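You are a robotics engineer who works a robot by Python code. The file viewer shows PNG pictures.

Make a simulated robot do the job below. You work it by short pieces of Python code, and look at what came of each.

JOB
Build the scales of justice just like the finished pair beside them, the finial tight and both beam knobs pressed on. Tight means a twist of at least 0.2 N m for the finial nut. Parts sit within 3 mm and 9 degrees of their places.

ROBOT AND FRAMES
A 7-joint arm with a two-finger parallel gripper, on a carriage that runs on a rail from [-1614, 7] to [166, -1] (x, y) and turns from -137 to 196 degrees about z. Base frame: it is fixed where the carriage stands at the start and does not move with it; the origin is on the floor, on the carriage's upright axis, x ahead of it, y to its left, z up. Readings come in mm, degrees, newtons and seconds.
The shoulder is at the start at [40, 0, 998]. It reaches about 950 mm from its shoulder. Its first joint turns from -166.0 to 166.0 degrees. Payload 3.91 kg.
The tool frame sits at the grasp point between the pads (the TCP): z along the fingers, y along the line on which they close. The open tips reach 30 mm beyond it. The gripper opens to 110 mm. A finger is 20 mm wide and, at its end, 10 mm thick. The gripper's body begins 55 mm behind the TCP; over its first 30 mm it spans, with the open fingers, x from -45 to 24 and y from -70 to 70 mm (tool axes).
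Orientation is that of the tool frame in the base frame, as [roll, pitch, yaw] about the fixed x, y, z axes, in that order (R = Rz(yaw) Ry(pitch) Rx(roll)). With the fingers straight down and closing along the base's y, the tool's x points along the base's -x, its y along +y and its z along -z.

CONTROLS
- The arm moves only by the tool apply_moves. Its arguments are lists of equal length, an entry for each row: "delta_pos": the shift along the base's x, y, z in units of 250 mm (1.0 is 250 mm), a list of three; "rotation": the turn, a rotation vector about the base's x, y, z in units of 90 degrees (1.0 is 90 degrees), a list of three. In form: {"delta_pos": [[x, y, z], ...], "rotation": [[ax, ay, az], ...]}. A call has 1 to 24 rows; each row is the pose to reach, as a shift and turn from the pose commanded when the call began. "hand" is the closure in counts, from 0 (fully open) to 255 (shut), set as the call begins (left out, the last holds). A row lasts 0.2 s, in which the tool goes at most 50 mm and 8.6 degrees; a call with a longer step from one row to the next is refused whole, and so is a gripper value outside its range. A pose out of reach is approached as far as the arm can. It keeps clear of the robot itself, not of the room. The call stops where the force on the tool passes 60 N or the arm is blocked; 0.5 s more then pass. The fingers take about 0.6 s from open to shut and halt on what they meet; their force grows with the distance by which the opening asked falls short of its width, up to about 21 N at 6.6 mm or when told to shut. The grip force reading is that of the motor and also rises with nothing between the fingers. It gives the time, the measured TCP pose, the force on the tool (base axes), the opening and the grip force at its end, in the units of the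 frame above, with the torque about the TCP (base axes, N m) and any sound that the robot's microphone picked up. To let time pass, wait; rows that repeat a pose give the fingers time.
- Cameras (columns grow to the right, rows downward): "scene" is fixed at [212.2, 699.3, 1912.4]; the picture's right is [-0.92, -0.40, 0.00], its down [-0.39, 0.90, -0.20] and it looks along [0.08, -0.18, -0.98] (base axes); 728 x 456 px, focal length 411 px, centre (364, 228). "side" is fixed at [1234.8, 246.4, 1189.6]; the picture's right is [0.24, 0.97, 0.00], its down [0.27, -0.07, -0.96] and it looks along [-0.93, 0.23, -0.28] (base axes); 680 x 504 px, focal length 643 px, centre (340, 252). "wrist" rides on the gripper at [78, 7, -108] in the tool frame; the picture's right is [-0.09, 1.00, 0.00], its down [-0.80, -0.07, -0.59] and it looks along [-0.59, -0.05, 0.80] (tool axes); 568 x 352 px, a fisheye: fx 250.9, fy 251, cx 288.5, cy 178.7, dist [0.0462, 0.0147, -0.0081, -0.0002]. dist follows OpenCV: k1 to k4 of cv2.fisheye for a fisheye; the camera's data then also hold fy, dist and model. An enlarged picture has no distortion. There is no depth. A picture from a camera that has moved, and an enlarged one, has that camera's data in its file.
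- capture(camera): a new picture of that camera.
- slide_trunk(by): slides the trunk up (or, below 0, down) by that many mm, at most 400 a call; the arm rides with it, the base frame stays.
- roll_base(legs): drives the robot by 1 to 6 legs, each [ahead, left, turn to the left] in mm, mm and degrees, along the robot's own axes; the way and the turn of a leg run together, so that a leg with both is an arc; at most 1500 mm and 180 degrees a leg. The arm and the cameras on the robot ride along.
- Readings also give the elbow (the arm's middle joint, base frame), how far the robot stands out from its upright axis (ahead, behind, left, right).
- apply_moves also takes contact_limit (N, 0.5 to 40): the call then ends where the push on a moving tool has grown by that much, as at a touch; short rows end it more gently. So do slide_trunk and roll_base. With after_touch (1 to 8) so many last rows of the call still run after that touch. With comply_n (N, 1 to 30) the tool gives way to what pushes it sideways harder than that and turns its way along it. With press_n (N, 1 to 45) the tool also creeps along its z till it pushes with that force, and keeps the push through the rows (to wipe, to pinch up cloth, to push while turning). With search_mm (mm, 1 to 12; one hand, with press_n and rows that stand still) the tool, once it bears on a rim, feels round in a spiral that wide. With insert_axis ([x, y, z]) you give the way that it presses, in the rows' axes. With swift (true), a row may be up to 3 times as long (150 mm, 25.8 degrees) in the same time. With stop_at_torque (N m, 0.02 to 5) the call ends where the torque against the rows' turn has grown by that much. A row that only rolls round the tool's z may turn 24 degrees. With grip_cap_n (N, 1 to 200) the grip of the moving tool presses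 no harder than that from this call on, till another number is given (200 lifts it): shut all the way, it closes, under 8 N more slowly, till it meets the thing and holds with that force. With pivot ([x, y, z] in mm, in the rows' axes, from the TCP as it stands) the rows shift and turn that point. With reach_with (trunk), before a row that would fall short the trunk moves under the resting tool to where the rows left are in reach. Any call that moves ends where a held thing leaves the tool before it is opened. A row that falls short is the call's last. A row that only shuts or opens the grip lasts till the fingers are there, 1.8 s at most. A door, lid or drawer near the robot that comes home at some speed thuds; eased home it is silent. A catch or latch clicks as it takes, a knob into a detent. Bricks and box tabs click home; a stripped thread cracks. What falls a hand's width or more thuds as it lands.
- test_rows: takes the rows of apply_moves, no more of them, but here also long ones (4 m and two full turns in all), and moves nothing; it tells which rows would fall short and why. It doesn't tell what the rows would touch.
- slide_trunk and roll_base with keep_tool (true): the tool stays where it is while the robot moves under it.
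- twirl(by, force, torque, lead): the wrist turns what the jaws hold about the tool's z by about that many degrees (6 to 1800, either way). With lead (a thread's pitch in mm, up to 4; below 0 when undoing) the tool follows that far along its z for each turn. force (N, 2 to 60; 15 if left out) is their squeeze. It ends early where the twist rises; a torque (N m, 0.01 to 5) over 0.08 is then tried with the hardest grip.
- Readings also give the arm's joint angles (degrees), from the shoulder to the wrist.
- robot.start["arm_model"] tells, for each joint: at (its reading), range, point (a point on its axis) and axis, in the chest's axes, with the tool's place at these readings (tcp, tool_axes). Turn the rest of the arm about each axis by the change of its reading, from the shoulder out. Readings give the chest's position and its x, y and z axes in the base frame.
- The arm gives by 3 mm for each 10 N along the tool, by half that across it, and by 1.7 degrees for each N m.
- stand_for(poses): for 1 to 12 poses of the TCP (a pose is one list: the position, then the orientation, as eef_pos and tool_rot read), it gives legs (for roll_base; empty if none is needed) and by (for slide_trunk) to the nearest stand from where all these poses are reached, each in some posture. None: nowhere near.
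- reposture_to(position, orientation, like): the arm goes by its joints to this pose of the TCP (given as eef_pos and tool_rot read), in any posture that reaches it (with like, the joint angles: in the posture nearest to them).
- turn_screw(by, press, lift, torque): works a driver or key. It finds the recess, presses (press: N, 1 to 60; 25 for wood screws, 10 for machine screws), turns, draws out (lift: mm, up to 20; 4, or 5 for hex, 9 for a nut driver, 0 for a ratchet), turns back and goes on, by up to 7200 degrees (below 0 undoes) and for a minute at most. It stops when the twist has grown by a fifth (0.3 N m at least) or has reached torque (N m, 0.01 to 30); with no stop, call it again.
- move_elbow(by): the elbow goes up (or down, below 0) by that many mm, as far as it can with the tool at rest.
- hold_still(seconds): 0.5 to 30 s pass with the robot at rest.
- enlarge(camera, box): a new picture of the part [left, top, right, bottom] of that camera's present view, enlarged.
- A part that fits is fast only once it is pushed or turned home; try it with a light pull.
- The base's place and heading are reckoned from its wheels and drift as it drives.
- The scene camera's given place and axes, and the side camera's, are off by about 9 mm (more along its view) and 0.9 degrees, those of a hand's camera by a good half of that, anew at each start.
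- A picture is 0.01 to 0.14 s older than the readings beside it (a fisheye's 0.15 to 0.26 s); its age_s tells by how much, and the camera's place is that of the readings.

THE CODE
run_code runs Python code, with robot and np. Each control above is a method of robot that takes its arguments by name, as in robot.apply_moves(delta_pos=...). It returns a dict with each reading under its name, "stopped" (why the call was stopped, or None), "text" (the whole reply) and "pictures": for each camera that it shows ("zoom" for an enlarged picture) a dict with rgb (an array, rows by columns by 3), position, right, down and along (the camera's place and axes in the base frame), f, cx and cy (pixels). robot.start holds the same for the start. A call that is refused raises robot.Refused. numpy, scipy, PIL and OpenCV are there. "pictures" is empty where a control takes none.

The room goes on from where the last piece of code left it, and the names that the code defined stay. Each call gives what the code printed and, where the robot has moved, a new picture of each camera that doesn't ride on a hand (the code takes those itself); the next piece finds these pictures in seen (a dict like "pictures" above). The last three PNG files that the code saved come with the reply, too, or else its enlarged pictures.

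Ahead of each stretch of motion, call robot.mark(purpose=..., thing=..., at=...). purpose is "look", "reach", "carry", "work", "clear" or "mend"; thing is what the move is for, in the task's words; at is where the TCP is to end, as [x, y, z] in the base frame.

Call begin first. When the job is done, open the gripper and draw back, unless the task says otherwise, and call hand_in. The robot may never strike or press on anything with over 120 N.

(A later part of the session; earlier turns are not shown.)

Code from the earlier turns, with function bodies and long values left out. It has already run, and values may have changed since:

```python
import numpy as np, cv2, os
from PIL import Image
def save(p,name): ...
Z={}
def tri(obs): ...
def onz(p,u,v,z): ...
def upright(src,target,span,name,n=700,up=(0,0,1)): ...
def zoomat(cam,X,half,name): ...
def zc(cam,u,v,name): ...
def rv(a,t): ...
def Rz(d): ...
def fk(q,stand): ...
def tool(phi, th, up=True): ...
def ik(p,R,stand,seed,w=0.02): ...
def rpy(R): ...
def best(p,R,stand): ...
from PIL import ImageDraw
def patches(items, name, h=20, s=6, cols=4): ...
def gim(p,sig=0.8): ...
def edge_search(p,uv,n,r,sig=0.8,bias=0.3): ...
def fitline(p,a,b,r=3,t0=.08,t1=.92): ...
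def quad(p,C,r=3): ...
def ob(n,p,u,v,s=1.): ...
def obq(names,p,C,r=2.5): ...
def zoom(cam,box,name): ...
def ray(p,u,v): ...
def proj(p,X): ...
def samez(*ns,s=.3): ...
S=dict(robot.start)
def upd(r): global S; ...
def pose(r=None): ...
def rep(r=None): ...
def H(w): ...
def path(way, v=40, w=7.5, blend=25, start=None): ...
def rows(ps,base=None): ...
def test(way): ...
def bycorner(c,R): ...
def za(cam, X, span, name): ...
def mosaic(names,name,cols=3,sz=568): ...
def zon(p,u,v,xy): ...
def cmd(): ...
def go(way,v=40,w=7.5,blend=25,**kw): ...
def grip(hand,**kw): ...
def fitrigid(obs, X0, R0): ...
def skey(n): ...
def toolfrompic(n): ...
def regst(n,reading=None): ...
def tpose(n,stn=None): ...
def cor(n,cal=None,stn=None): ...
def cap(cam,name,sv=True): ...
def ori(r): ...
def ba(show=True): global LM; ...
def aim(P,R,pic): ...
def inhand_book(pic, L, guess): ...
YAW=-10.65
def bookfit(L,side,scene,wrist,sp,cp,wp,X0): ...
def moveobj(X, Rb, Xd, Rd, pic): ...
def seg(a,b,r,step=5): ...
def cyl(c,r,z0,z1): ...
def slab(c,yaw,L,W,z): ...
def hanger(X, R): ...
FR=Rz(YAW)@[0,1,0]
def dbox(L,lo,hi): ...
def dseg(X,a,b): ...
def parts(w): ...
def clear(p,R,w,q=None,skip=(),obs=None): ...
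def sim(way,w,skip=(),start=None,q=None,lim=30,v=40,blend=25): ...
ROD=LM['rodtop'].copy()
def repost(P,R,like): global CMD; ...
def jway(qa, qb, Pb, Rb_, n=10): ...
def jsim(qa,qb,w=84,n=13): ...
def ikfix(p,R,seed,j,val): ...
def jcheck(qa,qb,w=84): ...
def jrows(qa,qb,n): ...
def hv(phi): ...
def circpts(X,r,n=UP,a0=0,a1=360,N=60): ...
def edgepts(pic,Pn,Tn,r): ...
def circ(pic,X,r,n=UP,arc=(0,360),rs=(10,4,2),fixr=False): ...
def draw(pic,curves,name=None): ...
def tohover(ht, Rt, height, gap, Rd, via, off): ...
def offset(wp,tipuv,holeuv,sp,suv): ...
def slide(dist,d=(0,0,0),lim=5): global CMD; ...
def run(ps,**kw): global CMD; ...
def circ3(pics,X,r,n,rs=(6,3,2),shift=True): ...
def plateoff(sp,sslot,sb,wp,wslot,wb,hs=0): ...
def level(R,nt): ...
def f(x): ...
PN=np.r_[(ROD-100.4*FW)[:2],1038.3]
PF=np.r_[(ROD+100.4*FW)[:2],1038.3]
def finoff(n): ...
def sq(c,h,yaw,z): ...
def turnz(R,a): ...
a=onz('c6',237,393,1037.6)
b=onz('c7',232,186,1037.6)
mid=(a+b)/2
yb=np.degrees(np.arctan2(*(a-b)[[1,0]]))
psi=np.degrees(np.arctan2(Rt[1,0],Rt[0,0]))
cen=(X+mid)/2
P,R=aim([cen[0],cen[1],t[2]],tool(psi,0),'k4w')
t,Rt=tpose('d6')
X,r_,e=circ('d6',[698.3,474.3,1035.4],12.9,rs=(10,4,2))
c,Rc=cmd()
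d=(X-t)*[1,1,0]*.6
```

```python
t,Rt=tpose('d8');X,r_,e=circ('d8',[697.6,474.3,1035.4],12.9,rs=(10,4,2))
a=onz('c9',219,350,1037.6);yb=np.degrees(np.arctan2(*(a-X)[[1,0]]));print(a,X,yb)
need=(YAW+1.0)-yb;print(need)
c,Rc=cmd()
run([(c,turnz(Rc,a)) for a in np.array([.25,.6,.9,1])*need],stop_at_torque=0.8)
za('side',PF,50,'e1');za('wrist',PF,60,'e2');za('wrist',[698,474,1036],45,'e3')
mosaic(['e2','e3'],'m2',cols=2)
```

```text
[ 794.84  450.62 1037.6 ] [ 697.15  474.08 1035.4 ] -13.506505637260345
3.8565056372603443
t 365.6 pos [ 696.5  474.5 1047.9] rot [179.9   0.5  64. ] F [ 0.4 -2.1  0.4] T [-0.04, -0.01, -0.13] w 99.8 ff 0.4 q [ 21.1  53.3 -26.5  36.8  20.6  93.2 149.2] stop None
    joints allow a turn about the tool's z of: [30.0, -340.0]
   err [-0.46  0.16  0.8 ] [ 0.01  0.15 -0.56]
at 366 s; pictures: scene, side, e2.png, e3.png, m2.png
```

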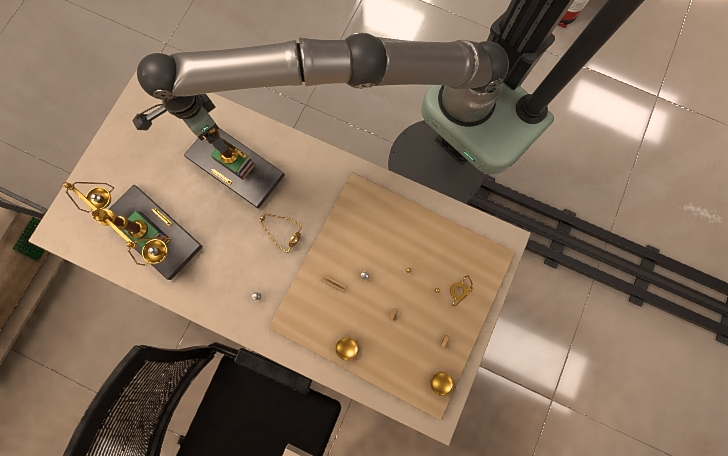

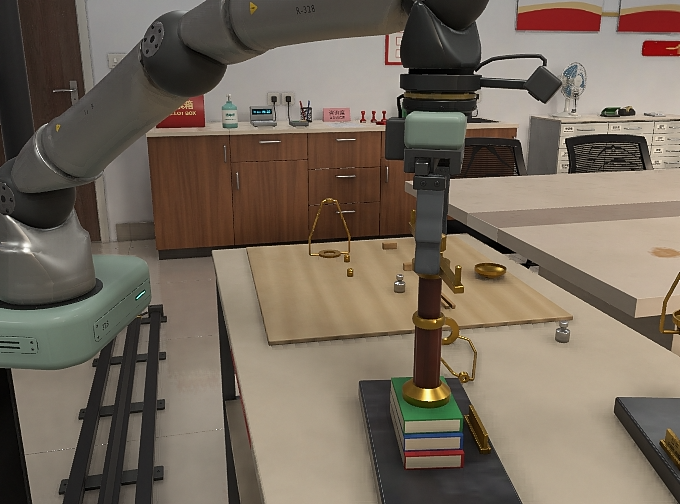

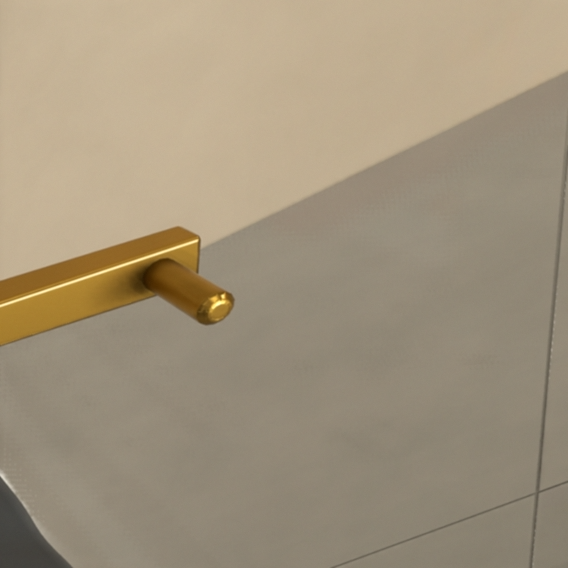

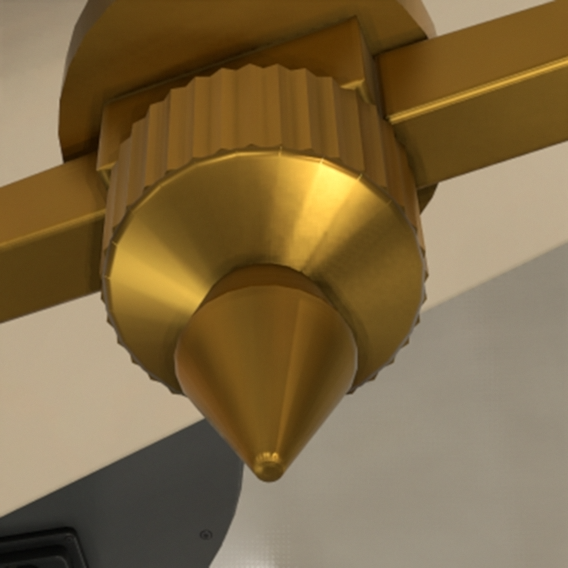

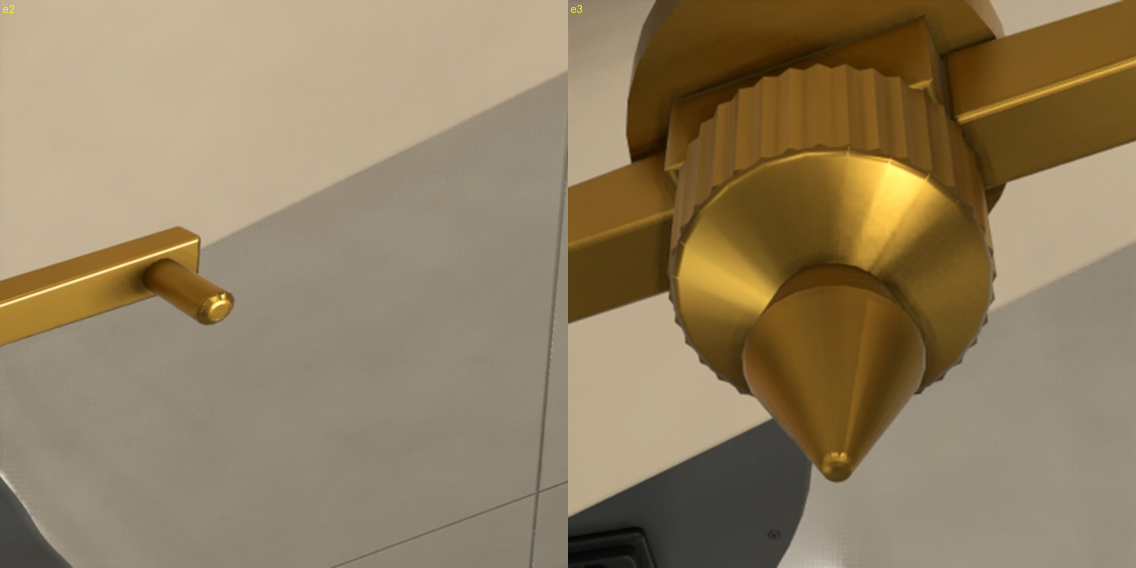

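```python
t,Rt=tpose('e3');X,r_,e=circ('e3',[697.2,474.1,1035.4],12.9,rs=(10,4,2))
a=onz('e2',218,310,1037.6);yb=np.degrees(np.arctan2(*(a-X)[[1,0]]));print(a,X,yb,'in tool',(X-t)@Rt)
c,Rc=cmd();ctr=np.array([697.6,474.3,0])
robot.mark(purpose='work',thing='finial nut',at=[697.6,474.3,1048])
run([(c+[0,0,1.5],turnz(Rc,-1.5)),(c+[0,0,7],turnz(Rc,-2)),(c+[0,0,12],turnz(Rc,-1)),(c+[0,0,13],turnz(Rc,3))])
c,Rc=cmd();psi=np.degrees(np.arctan2(Rc[1,0],Rc[0,0]));tgt=yb+180+25
run([(c+(ctr-c)*[1,1,0]*k,tool(psi+(tgt-psi)*k,0)) for k in (.08,.24,.41,.58,.75,.9,.98,1)],hand=H(38))
za('wrist',[698,474,1036],70,'e4')
t,Rt=tpose('e4');X,r_,e=circ('e4',[697.6,474.3,1035.4],12.9,rs=(10,4,2));print(t,X,r_,e,'in tool',(X-t)@Rt)
za('side',[698,474,1025],70,'e5')
```

```text
[ 795.44  456.61 1037.6 ] [ 696.74  474.06 1035.4 ] -10.02041424598165 in tool [-0.54  0.2  12.21]
t 366.8 pos [ 698.   477.6 1061.4] rot [179.9   0.6  67.8] F [-0.4  0.  -1.2] T [0.0, -0.01, 0.03] w 99.7 ff 0.0 q [ 22.   53.8 -25.9  33.2  20.3  95.9 146.2] stop None
    joints allow a turn about the tool's z of: [30.0, -330.0]
   err [1.04 3.26 1.3 ] [-0.09  0.19  0.24]
t 368.8 pos [ 696.9  475.8 1058.2] rot [ 180.    0. -165.] F [ 0.5 -0.1 -0.3] T [-0.01, -0.01, -0.02] w 38.3 ff 0.0 q [27.2 51.8 -7.8 34.7  6.  93.5 23.2] stop None
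    joints allow a turn about the tool's z of: [150.0, -200.0]
   err [-0.7  1.5 -1.9] [0.   0.   0.02]
[ 697.83  475.71 1059.25] [ 696.85  475.05 1035.4 ] 12.833659386626719 0.18430917892575382 in tool [ 1.13 -0.37 23.85]
at 369 s; pictures: scene, side, e4.png, e5.png
```

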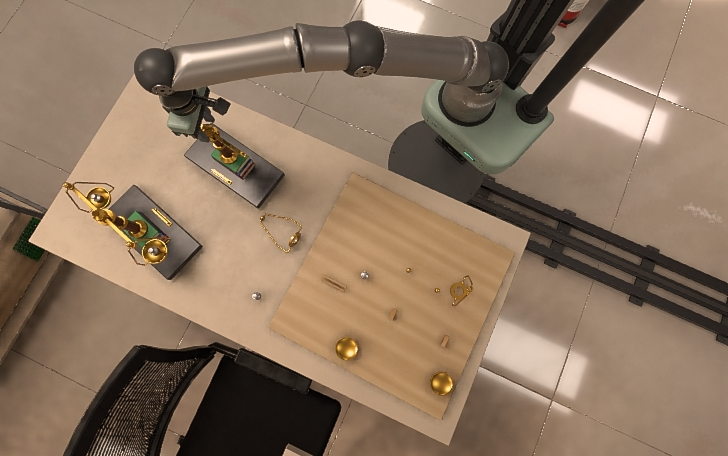

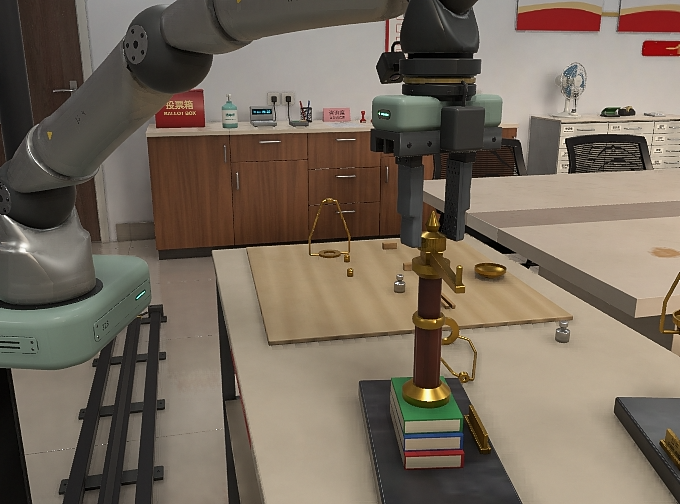

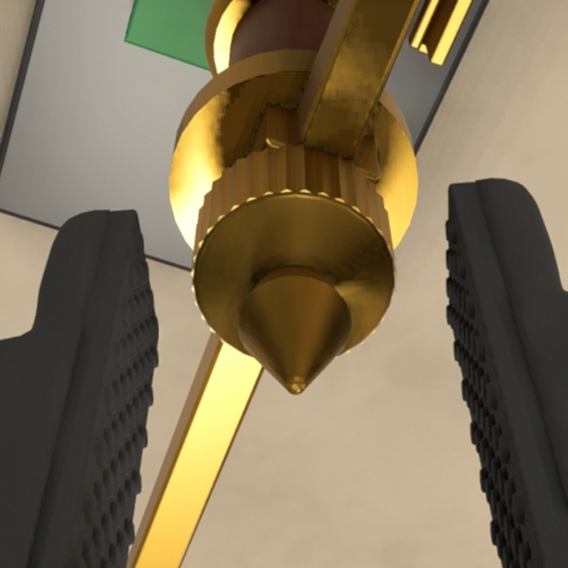

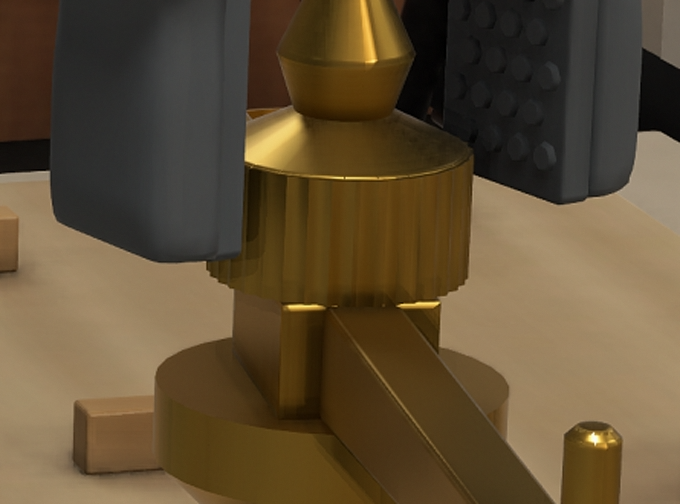

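```python
c,Rc=cmd();P=c+(X-t)*[.8,.8,0]+[0,0,-12.5]
go([(P,Rc)],v=10)
grip(255)
za('wrist',[697.4,474.5,1036],45,'n0')
c,Rc=cmd()
run([(c,turnz(Rc,-a)) for a in (2,6,10,14,18,22,26,30,34)],stop_at_torque=0.24)
za('wrist',[697.4,474.5,1036],45,'n1');za('side',PF,50,'e6');mosaic(['n0','n1'],'m2',cols=2);print(S['text'])
```

```text
t 369.7 pos [ 695.4  474.6 1046.9] rot [-179.9    0.  -165. ] F [-0.1 -0.3 -0.3] T [-0.01, 0.02, 0.02] w 38.3 ff 0.0 q [26.8 50.7 -7.9 39.   6.  90.6 23.1] stop None
    joints allow a turn about the tool's z of: [160.0, -210.0]
   err [-1.42  0.83 -0.7 ] [-0.1  -0.03  0.02]
t 370.3 pos [ 695.5  474.4 1047.1] rot [-179.9    0.  -165. ] F [ 0.  -1.   0.6] T [-0.01, 0.0, -0.05] w 25.1 ff 20.9 q [26.8 50.7 -7.9 38.9  6.  90.6 23.1] stop None
    mean force: [-0.02, -0.42, 0.56] | joints allow a turn about the tool's z of: [160.0, -210.0]
   err [-1.32  0.63 -0.5 ] [-0.1  -0.03  0.02]
t 374.4 pos [ 696.8  475.3 1046. ] rot [180.   -0.2 161.6] F [ 0.2 -1.   0.2] T [0.03, 0.04, 0.01] w 24.7 ff 21.0 q [ 25.3  51.4 -12.9  38.1  10.1  91.2  55.1] stop stopped in row 9: the torque grew by the amount asked; the commanded pose is now the measured one
    joints allow a turn about the tool's z of: [120.0, -240.0] | stopped in row 9: the torque grew by the amount asked; the commanded pose is now the measured one
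t: 374.4
eef_pos: [696.8, 475.3, 1046.0]
tool_rot: [180.0, -0.2, 161.6]
contact_force: [0.2, -1.0, 0.2]
wrist_torque: [0.03, 0.04, 0.01]
width: 24.7
finger_force: 21.0
joint angles: [25.3, 51.4, -12.9, 38.1, 10.1, 91.2, 55.1]
elbow: [412.3, 255.0, 1208.2]
joints allow a turn about the tool's z of: [120.0, -240.0]
trunk travel left (down, up): [-444.0, 146.0]
robot x, y, heading: [166.4, -3.3, 69.7]
stands out: [686.0, 788.0, 1911.0, 389.0]
chest position: [164.8, -0.7, 999.6]
chest axes: [[0.3444, 0.9388, 0.0], [-0.9388, 0.3444, 0.0], [0.0, 0.0, 1.0]]
stopped in row 9: the torque grew by the amount asked; the commanded pose is now the measured one
at 374 s; pictures: scene, side, n1.png, e6.png, m2.png
```

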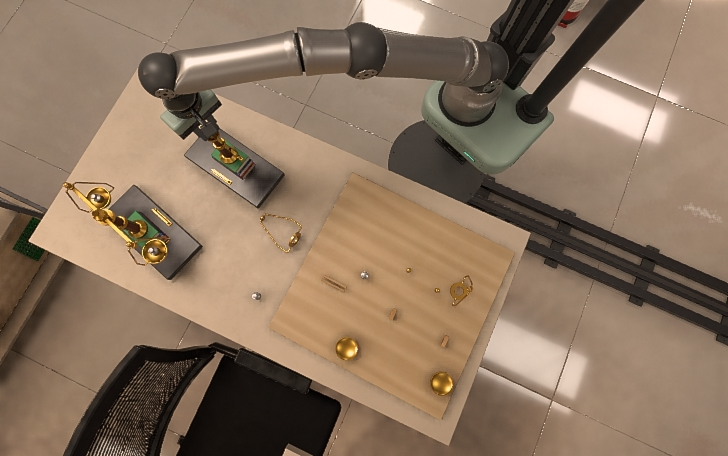

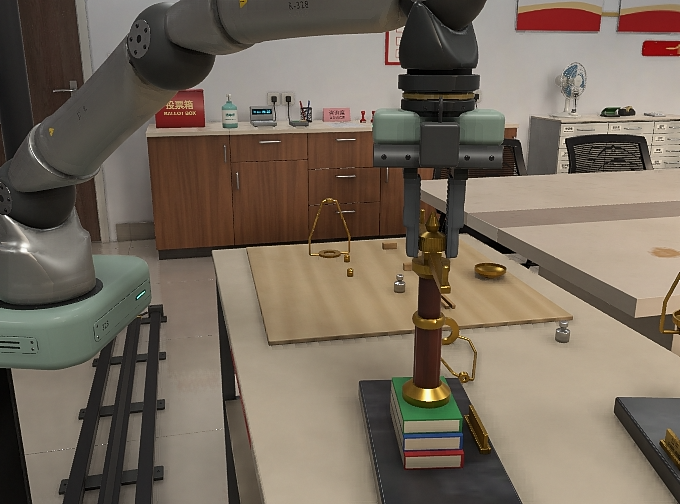

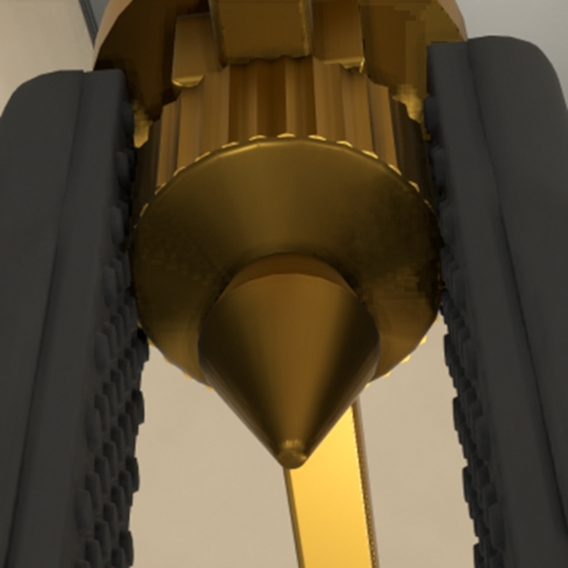

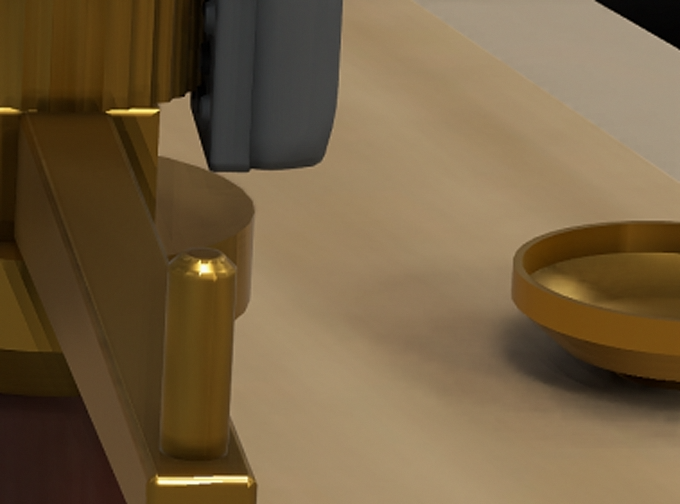

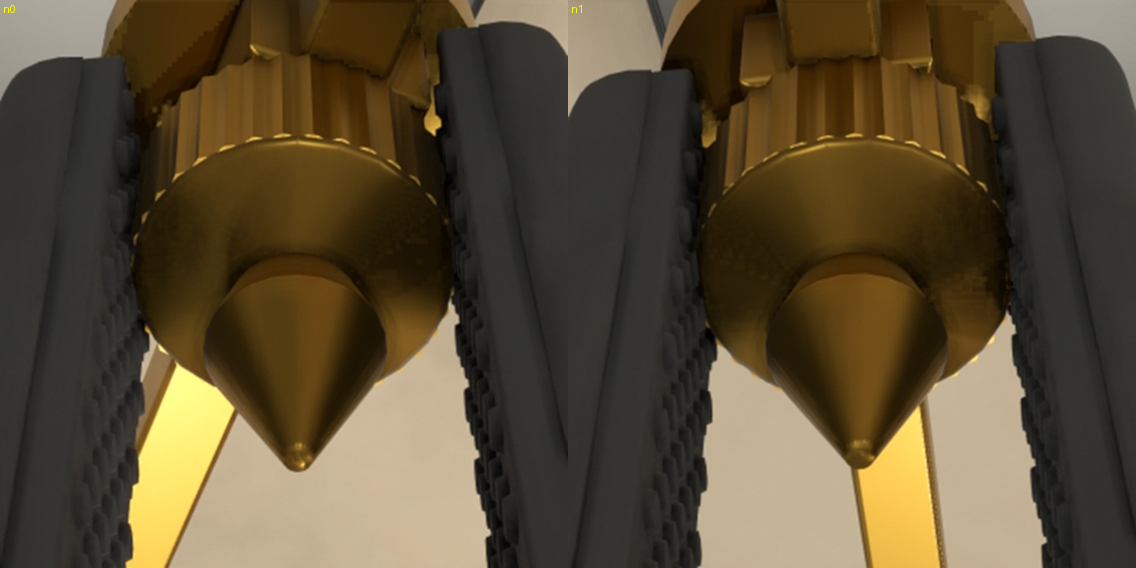

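```python
za('side',[697.6,474.3,1031],32,'s0')
t,Rt=tpose('n1');X,r_,e=circ('n1',[697.2,474.4,1035.3],12.9,rs=(10,4,2));print(t,X,r_,e,'in tool',(X-t)@Rt)
c,Rc=pose()
run([(c,Rc),(c+[0,0,5],Rc),(c+[0,0,10],turnz(Rc,-3)),(c+[0,0,11.5],turnz(Rc,-16)),(c+[0,0,11.5],turnz(Rc,-34)),(c+[0,0,11],turnz(Rc,-48)),(c+[0,0,10],turnz(Rc,-53))],hand=H(36))
za('wrist',[697.4,474.5,1036],45,'n2');za('side',[697.6,474.3,1028],60,'s1')
t,Rt=tpose('n2');X,r_,e=circ('n2',[697.2,474.4,1035.3],12.9,rs=(10,4,2));print(t,X,r_,e,'in tool',(X-t)@Rt)
```

```text
[ 697.29  474.79 1046.18] [ 697.05  474.99 1035.3 ] 12.900259356983263 0.37846021489766324 in tool [ 0.26  0.12 10.88]
t 376.2 pos [ 696.3  476.3 1056.7] rot [-180.     0.   108.7] F [ 0.7 -0.8 -0.6] T [0.01, 0.0, 0.01] w 35.4 ff 0.0 q [ 23.3  52.7 -20.4  35.1  16.1  94.1 106.2] stop None
    joints allow a turn about the tool's z of: [70.0, -290.0]
   err [-0.5  1.   0.7] [-0.19 -0.06  0.1 ]
[ 696.95  475.78 1057.27] [ 697.29  474.76 1035.3 ] 12.974335033343353 0.8013203627513478 in tool [-1.1   0.05 21.97]
at 376 s; pictures: scene, side, s0.png, n2.png, s1.png
```

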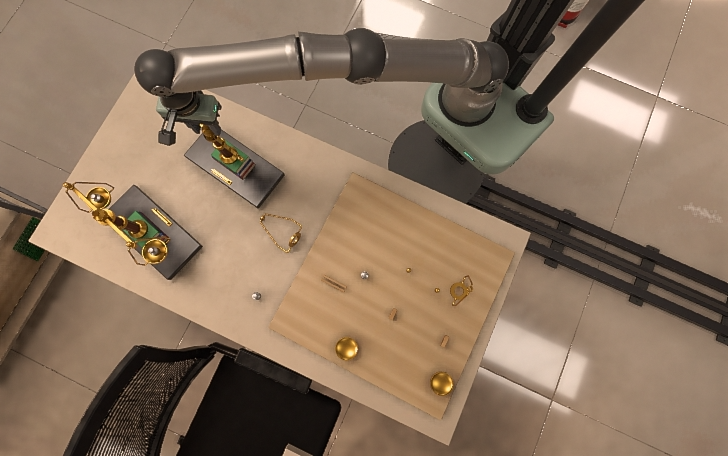

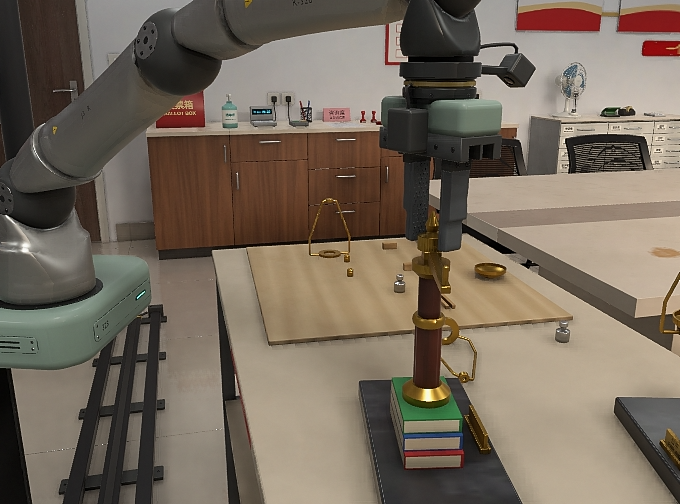

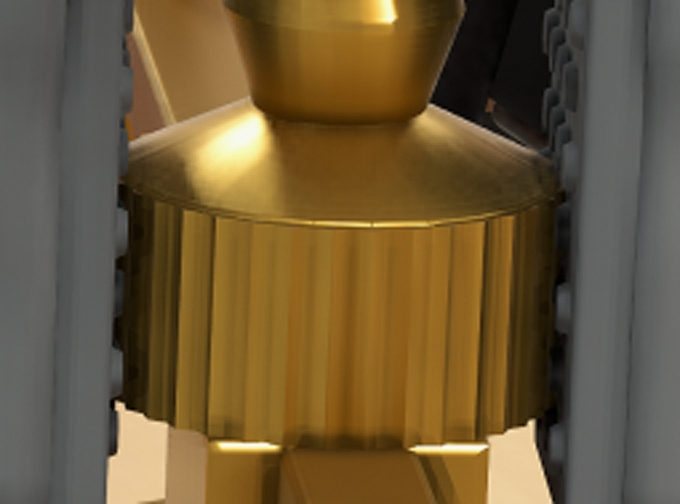

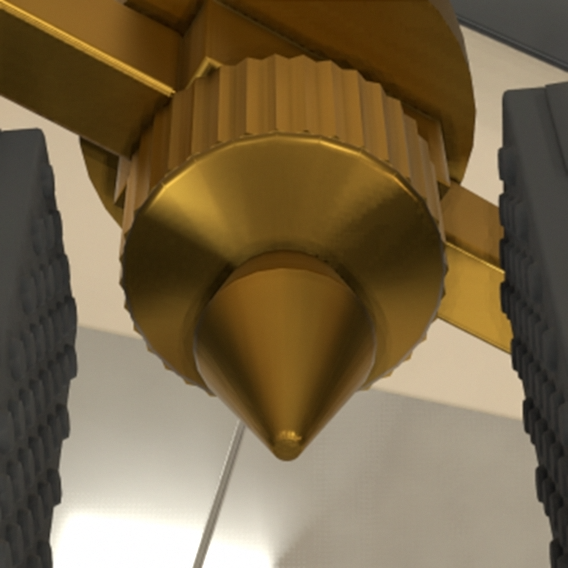

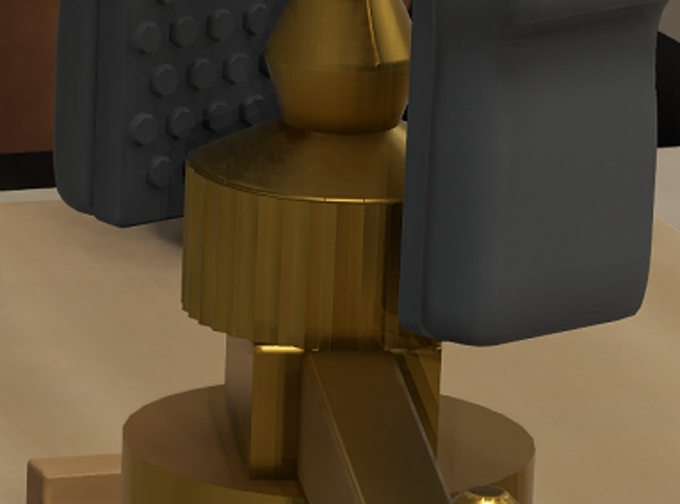

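```python
c,Rc=cmd();R1=turnz(Rc,-3);P=c+(X-t)*[.7,.7,0]+[0,0,-3.3]
run([((c+P)/2,turnz(Rc,-1.5)),(P,R1)])
grip(255)
za('wrist',[697.2,474.6,1036],45,'n3');za('side',[697.6,474.3,1028],60,'s2')
c,Rc=cmd()
run([(c,Rc)]*7,press_n=35)
za('side',[697.6,474.3,1028],60,'s3');za('wrist',[697.2,474.6,1036],45,'n4');mosaic(['s2','s3'],'m',cols=2,sz=680);mosaic(['n3','n4'],'m2',cols=2);print(S['text'][:330])
```

```text
t 376.9 pos [ 698.   475.1 1055. ] rot [-179.9    0.   105.8] F [ 0.2  0.7 -0.6] T [0.04, 0.0, -0.02] w 35.4 ff 0.1 q [ 23.1  52.6 -20.8  35.9  16.4  93.4 108.8] stop None
    joints allow a turn about the tool's z of: [70.0, -290.0]
   err [0.96 0.51 2.3 ] [-0.22  0.04  0.2 ]
t 377.4 pos [ 697.9  475.1 1054.9] rot [-179.9    0.   105.8] F [ 0.3 -0.4 -0.1] T [0.01, -0.01, -0.02] w 24.9 ff 21.1 q [ 23.1  52.6 -20.8  35.9  16.4  93.4 108.9] stop None
    mean force: [-0.24, 0.09, -0.14] | joints allow a turn about the tool's z of: [70.0, -290.0]
   err [0.86 0.51 2.2 ] [-0.22  0.04  0.2 ]
t 379.0 pos [ 697.4  475.6 1052.8] rot [179.6  -0.6 106.1] F [ 6.7  5.7 33.4] T [0.02, 0.27, 0.09] w 25.2 ff 21.1 q [ 22.9  51.9 -20.7  37.4  16.6  92.  108.4] stop None
    mean force: [5.71, 4.38, 26.87] | joints allow a turn about the tool's z of: [70.0, -300.0]
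t: 379.0
eef_pos: [697.4, 475.6, 1052.8]
tool_rot: [179.6, -0.6, 106.1]
contact_force: [6.7, 5.7, 33.4]
mean force: [5.71, 4.38, 26.87]
wrist_torque: [0.02, 0.27, 0.09]
width: 25.2
finger_force: 21.1
joint angles: [22.9, 51.9, -20.7, 37.4, 16.6, 92.0, 108.4]
elbow: [406.9, 259.0, 1204.6]
joints allow a turn about the tool's z of
at 379 s; pictures: scene, side, n4.png, m.png, m2.png
```

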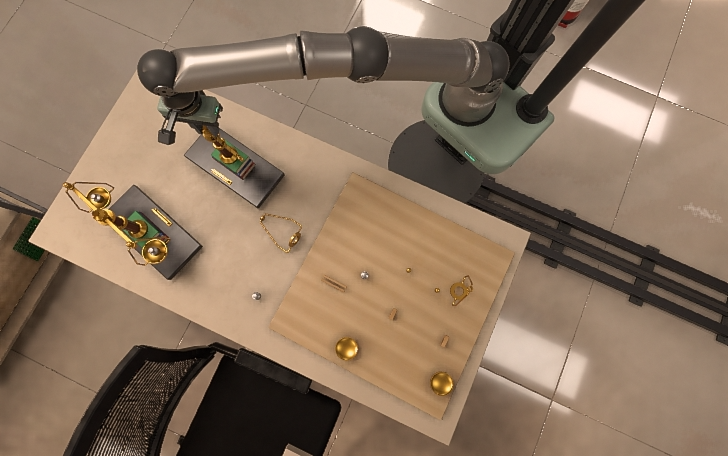

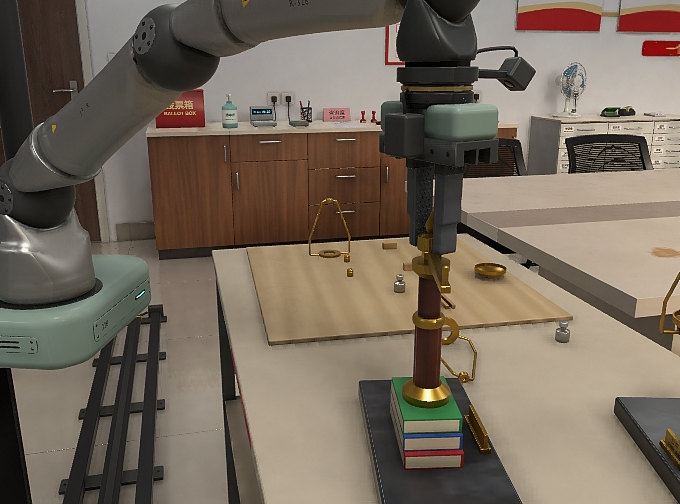

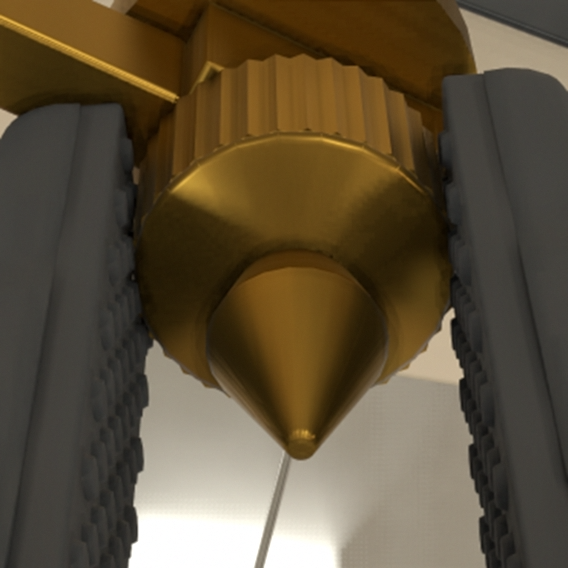

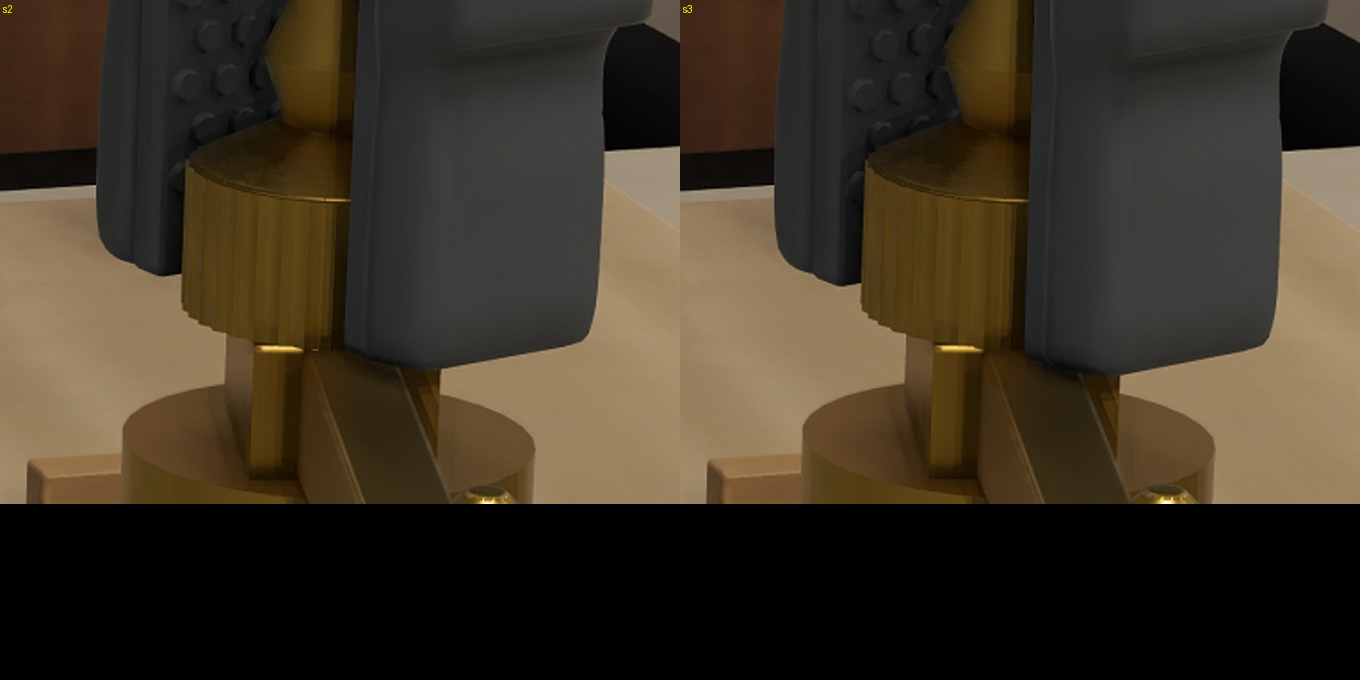

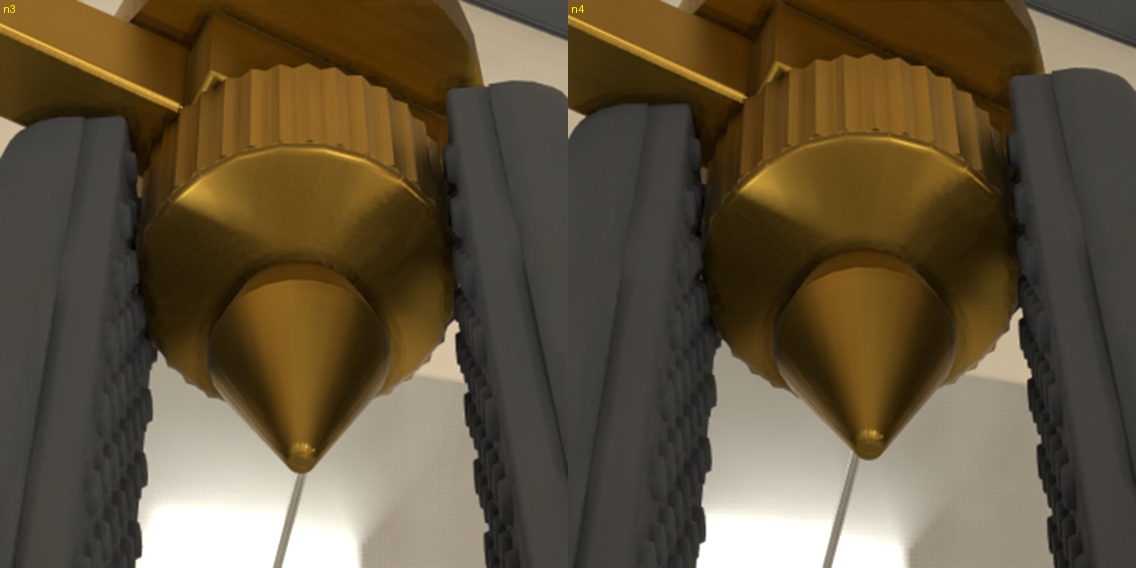

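```python
c,Rc=pose()
ps=[(c+np.array([1.0,.85,0])*min(1,a/8),turnz(Rc,-a)) for a in (2,6,11,16,21,25,27)]
upd(robot.apply_moves(**rows(ps,(c,Rc)),press_n=35,stop_at_torque=0.9));CMD=None;rep()
za('side',[697.6,474.3,1028],60,'s4');za('wrist',[697.2,474.6,1036],45,'n5');mosaic(['s3','s4'],'m',cols=2,sz=680);mosaic(['n4','n5'],'m2',cols=2);print(S['text'][:330])
```

```text
t 381.5 pos [ 696.1  470.9 1053.4] rot [179.8  -0.3  80.1] F [ 0.  -4.4 34.5] T [-0.18, 0.28, 0.49] w 25.4 ff 21.0 q [ 21.6  52.  -24.8  38.2  19.5  92.1 133. ] stop None
    joints allow a turn about the tool's z of: [40.0, -320.0]
t: 381.5
eef_pos: [696.1, 470.9, 1053.4]
tool_rot: [179.8, -0.3, 80.1]
contact_force: [0.0, -4.4, 34.5]
wrist_torque: [-0.18, 0.28, 0.49]
width: 25.4
finger_force: 21.0
joint angles: [21.6, 52.0, -24.8, 38.2, 19.5, 92.1, 133.0]
elbow: [404.8, 263.8, 1207.0]
joints allow a turn about the tool's z of: [40.0, -320.0]
trunk travel l
at 381 s; pictures: scene, side, n5.png, m.png, m2.png
```

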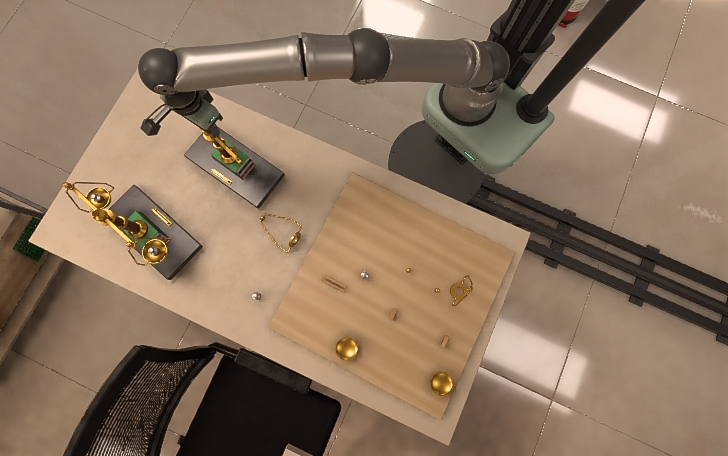

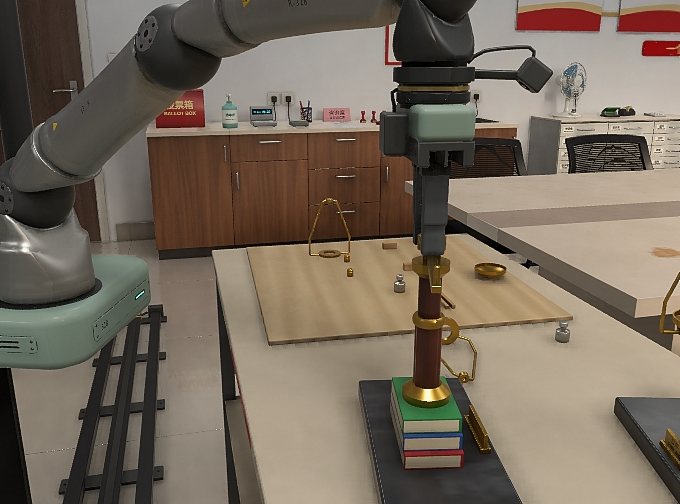

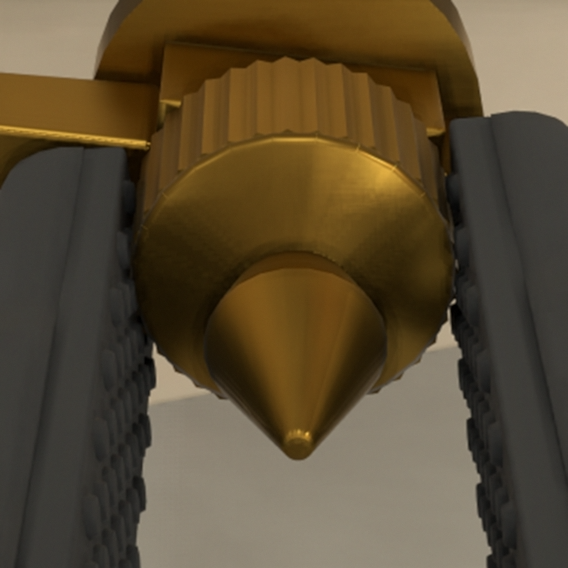

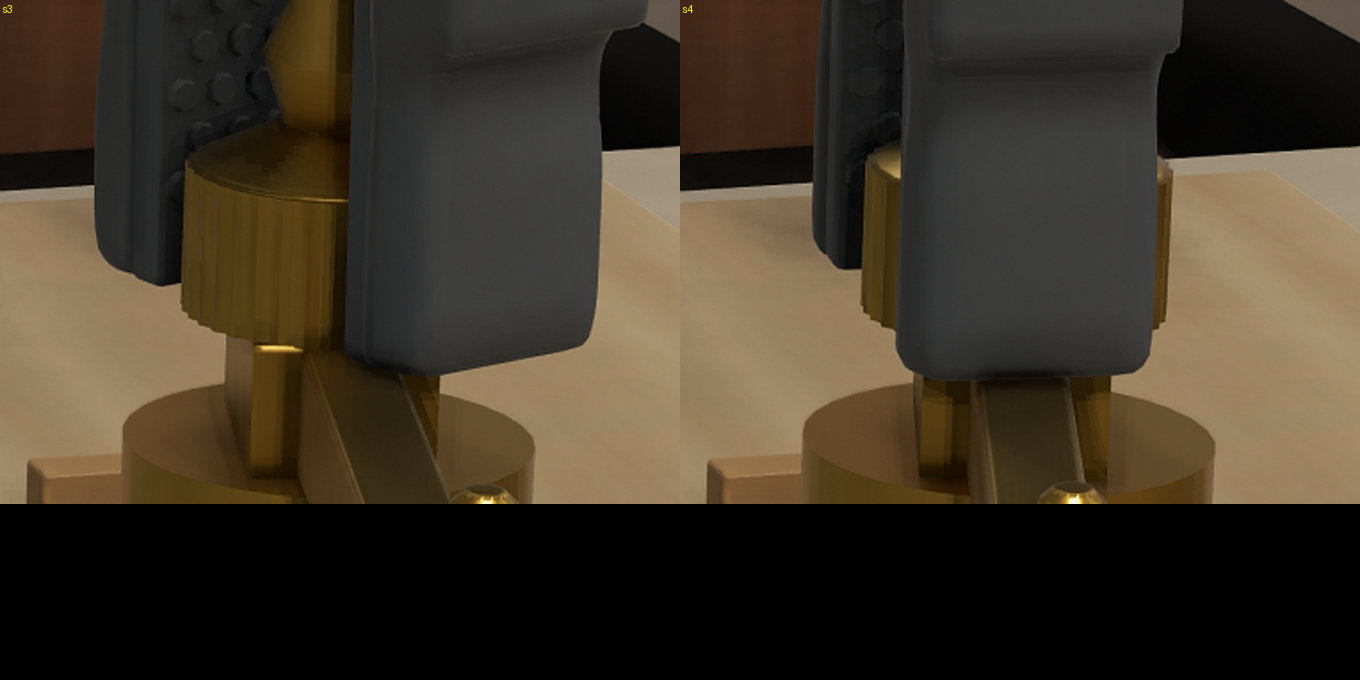

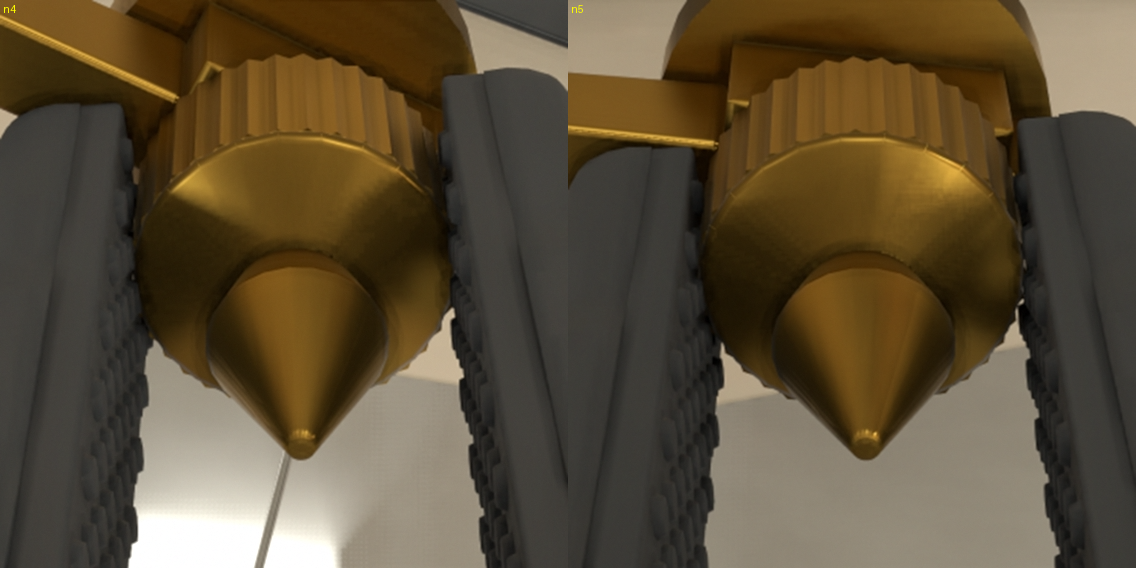

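```python
za('side',PF-4*FR-12*FR,50,'f1');za('side',[698,474,830],200,'f2');za('wrist',ROD+100*hv(-20),60,'f3');za('wrist',ROD-100*hv(-20),60,'f4')
def unwrap(pic,X,r0=11.3,r1=14.2,psi=None,span=60):
    t,Rt=tpose(pic);psi=np.degrees(np.arctan2(Rt[1,0],Rt[0,0]))
    X,r_,e=circ(pic,X,12.9,rs=(10,4,2))
    az=psi+np.linspace(span,-span,span*16+1);rr=np.linspace(r1,r0,70)
    P=X+np.stack([rr[:,None]*np.cos(np.radians(az)),rr[:,None]*np.sin(np.radians(az)),0*rr[:,None]*az],-1)
    uv=proj(pic,P.reshape(-1,3)).reshape(70,-1,2).astype(np.float32)
    im=cv2.remap(Z[pic]['rgb'],uv[...,0],uv[...,1],cv2.INTER_CUBIC)
    im=Image.fromarray(cv2.resize(im,(im.shape[1],140)));d=ImageDraw.Draw(im)
    for a in range(-360,720,10):
        if abs(a-psi)<span:
            u=(psi+span-a)*8;d.line([u,125,u,140],fill=(0,255,255));d.text((u+2,128),str(a%360),fill=(0,255,255))
    d.text((2,2),pic,fill=(255,255,255));return np.array(im)
Image.fromarray(np.vstack([unwrap(p,[697.3,474.5,1035.3]) for p in('d6','d8','e3','n2','n4','n5')])).save('uw.png')
mosaic(['f3','f4'],'m2',cols=2);mosaic(['f1','f2'],'m',cols=2,sz=680)
```

```text
at 381 s; pictures: uw.png, m2.png, m.png
```

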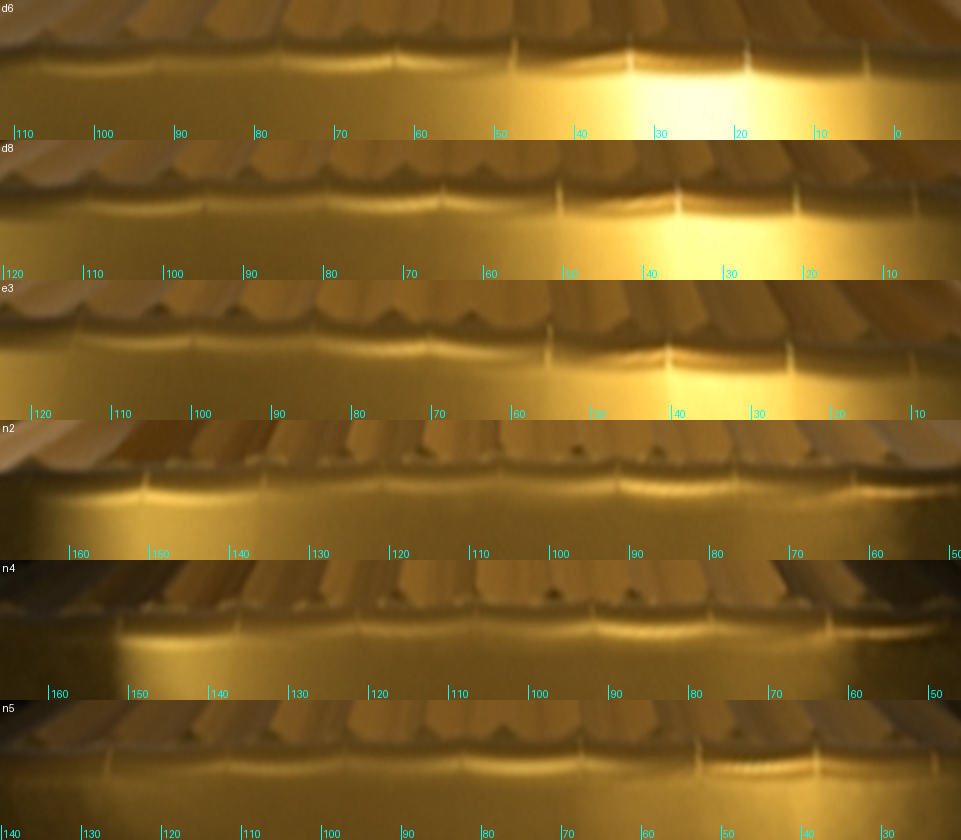

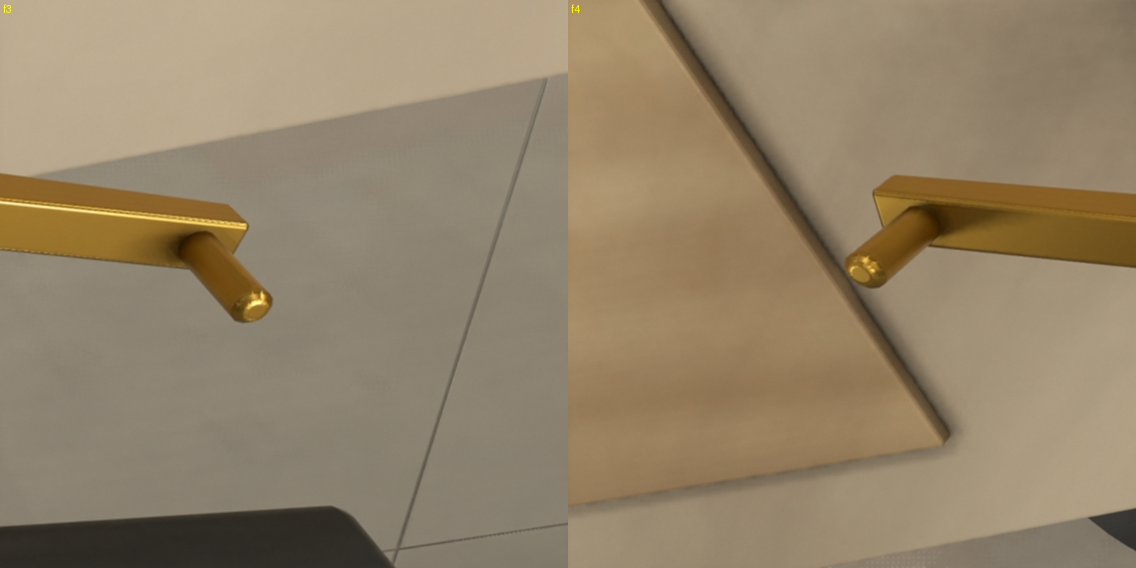

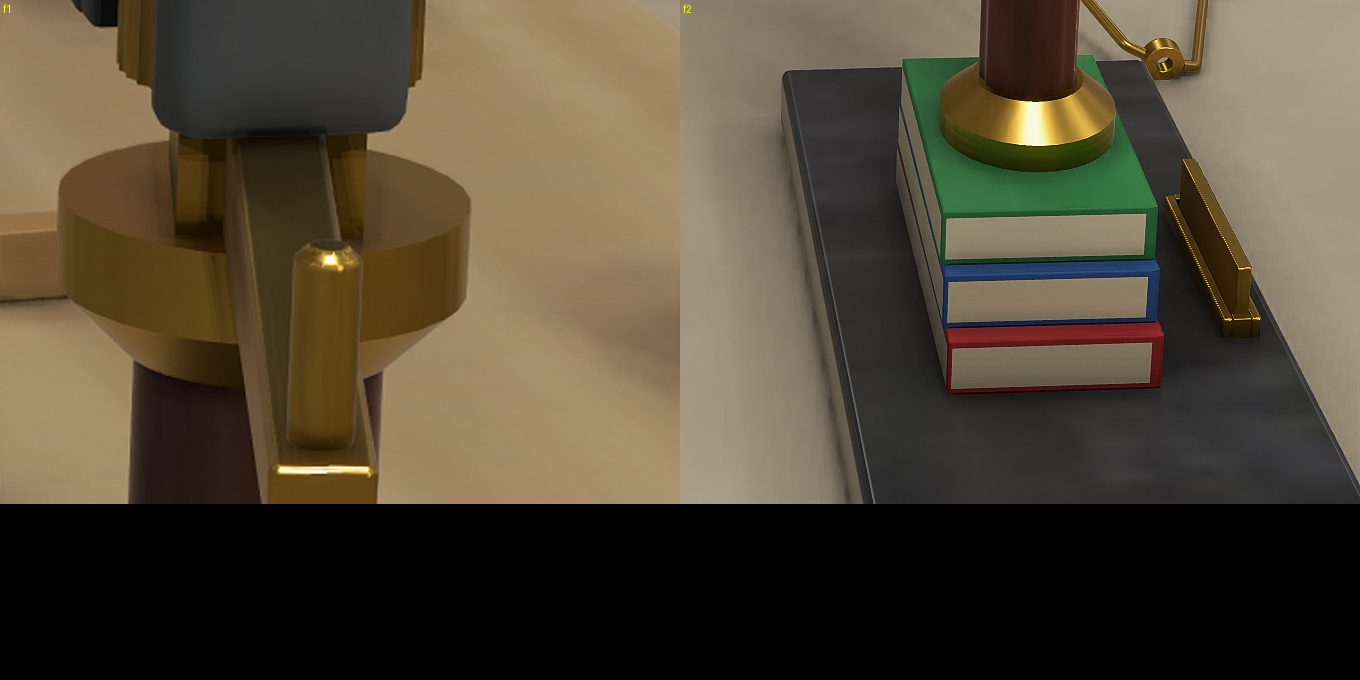

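```python
a=onz('f3',255,309,1037.5);b=onz('f4',861-568,272,1037.5);print((a+b)/2,np.linalg.norm(a-b),np.degrees(np.arctan2(*(a-b)[[1,0]])))
def crop(n,box,k=5):
    return np.array(Image.fromarray(Z[n]['rgb']).crop(box).resize(((box[2]-box[0])*k,(box[3]-box[1])*k),Image.BICUBIC))
Image.fromarray(np.vstack([np.hstack([crop(n,(420,110,540,190)) for n in('a1','b1')]),np.hstack([crop(n,(420,280,540,400)) for n in('a1','b1')])])).save('cmp.png')
def edgev(n,u0,u1,v0,v1):
    g=Z[n]['rgb'][v0:v1,u0:u1].astype(float).sum(2).mean(1);d=np.abs(np.gradient(g));k=d.argmax();w=d[max(0,k-2):k+3];return v0+(np.arange(max(0,k-2),k+3)[:len(w)]*w).sum()/w.sum()
for n in('a3','b3','c3','c4','c5','e6'):
    print(n,'capital top edge',round(edgev(n,200,215,150,185),2),'capital lower',round(edgev(n,2,20,335,365),2), 'pan',round(edgev(n,640,660,210,235),2))
```

```text
[ 698.29  475.26 1037.5 ] 201.11888815286892 -21.95005259297819
a3 capital top edge 166.89 capital lower 346.57 pan 220.2
b3 capital top edge 167.31 capital lower 347.89 pan 220.19
c3 capital top edge 169.87 capital lower 348.6 pan 220.19
c4 capital top edge 170.76 capital lower 349.12 pan 220.2
c5 capital top edge 169.93 capital lower 349.18 pan 220.2
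e6 capital top edge 168.14 capital lower 349.17 pan 220.19
at 381 s; pictures: cmp.png
```

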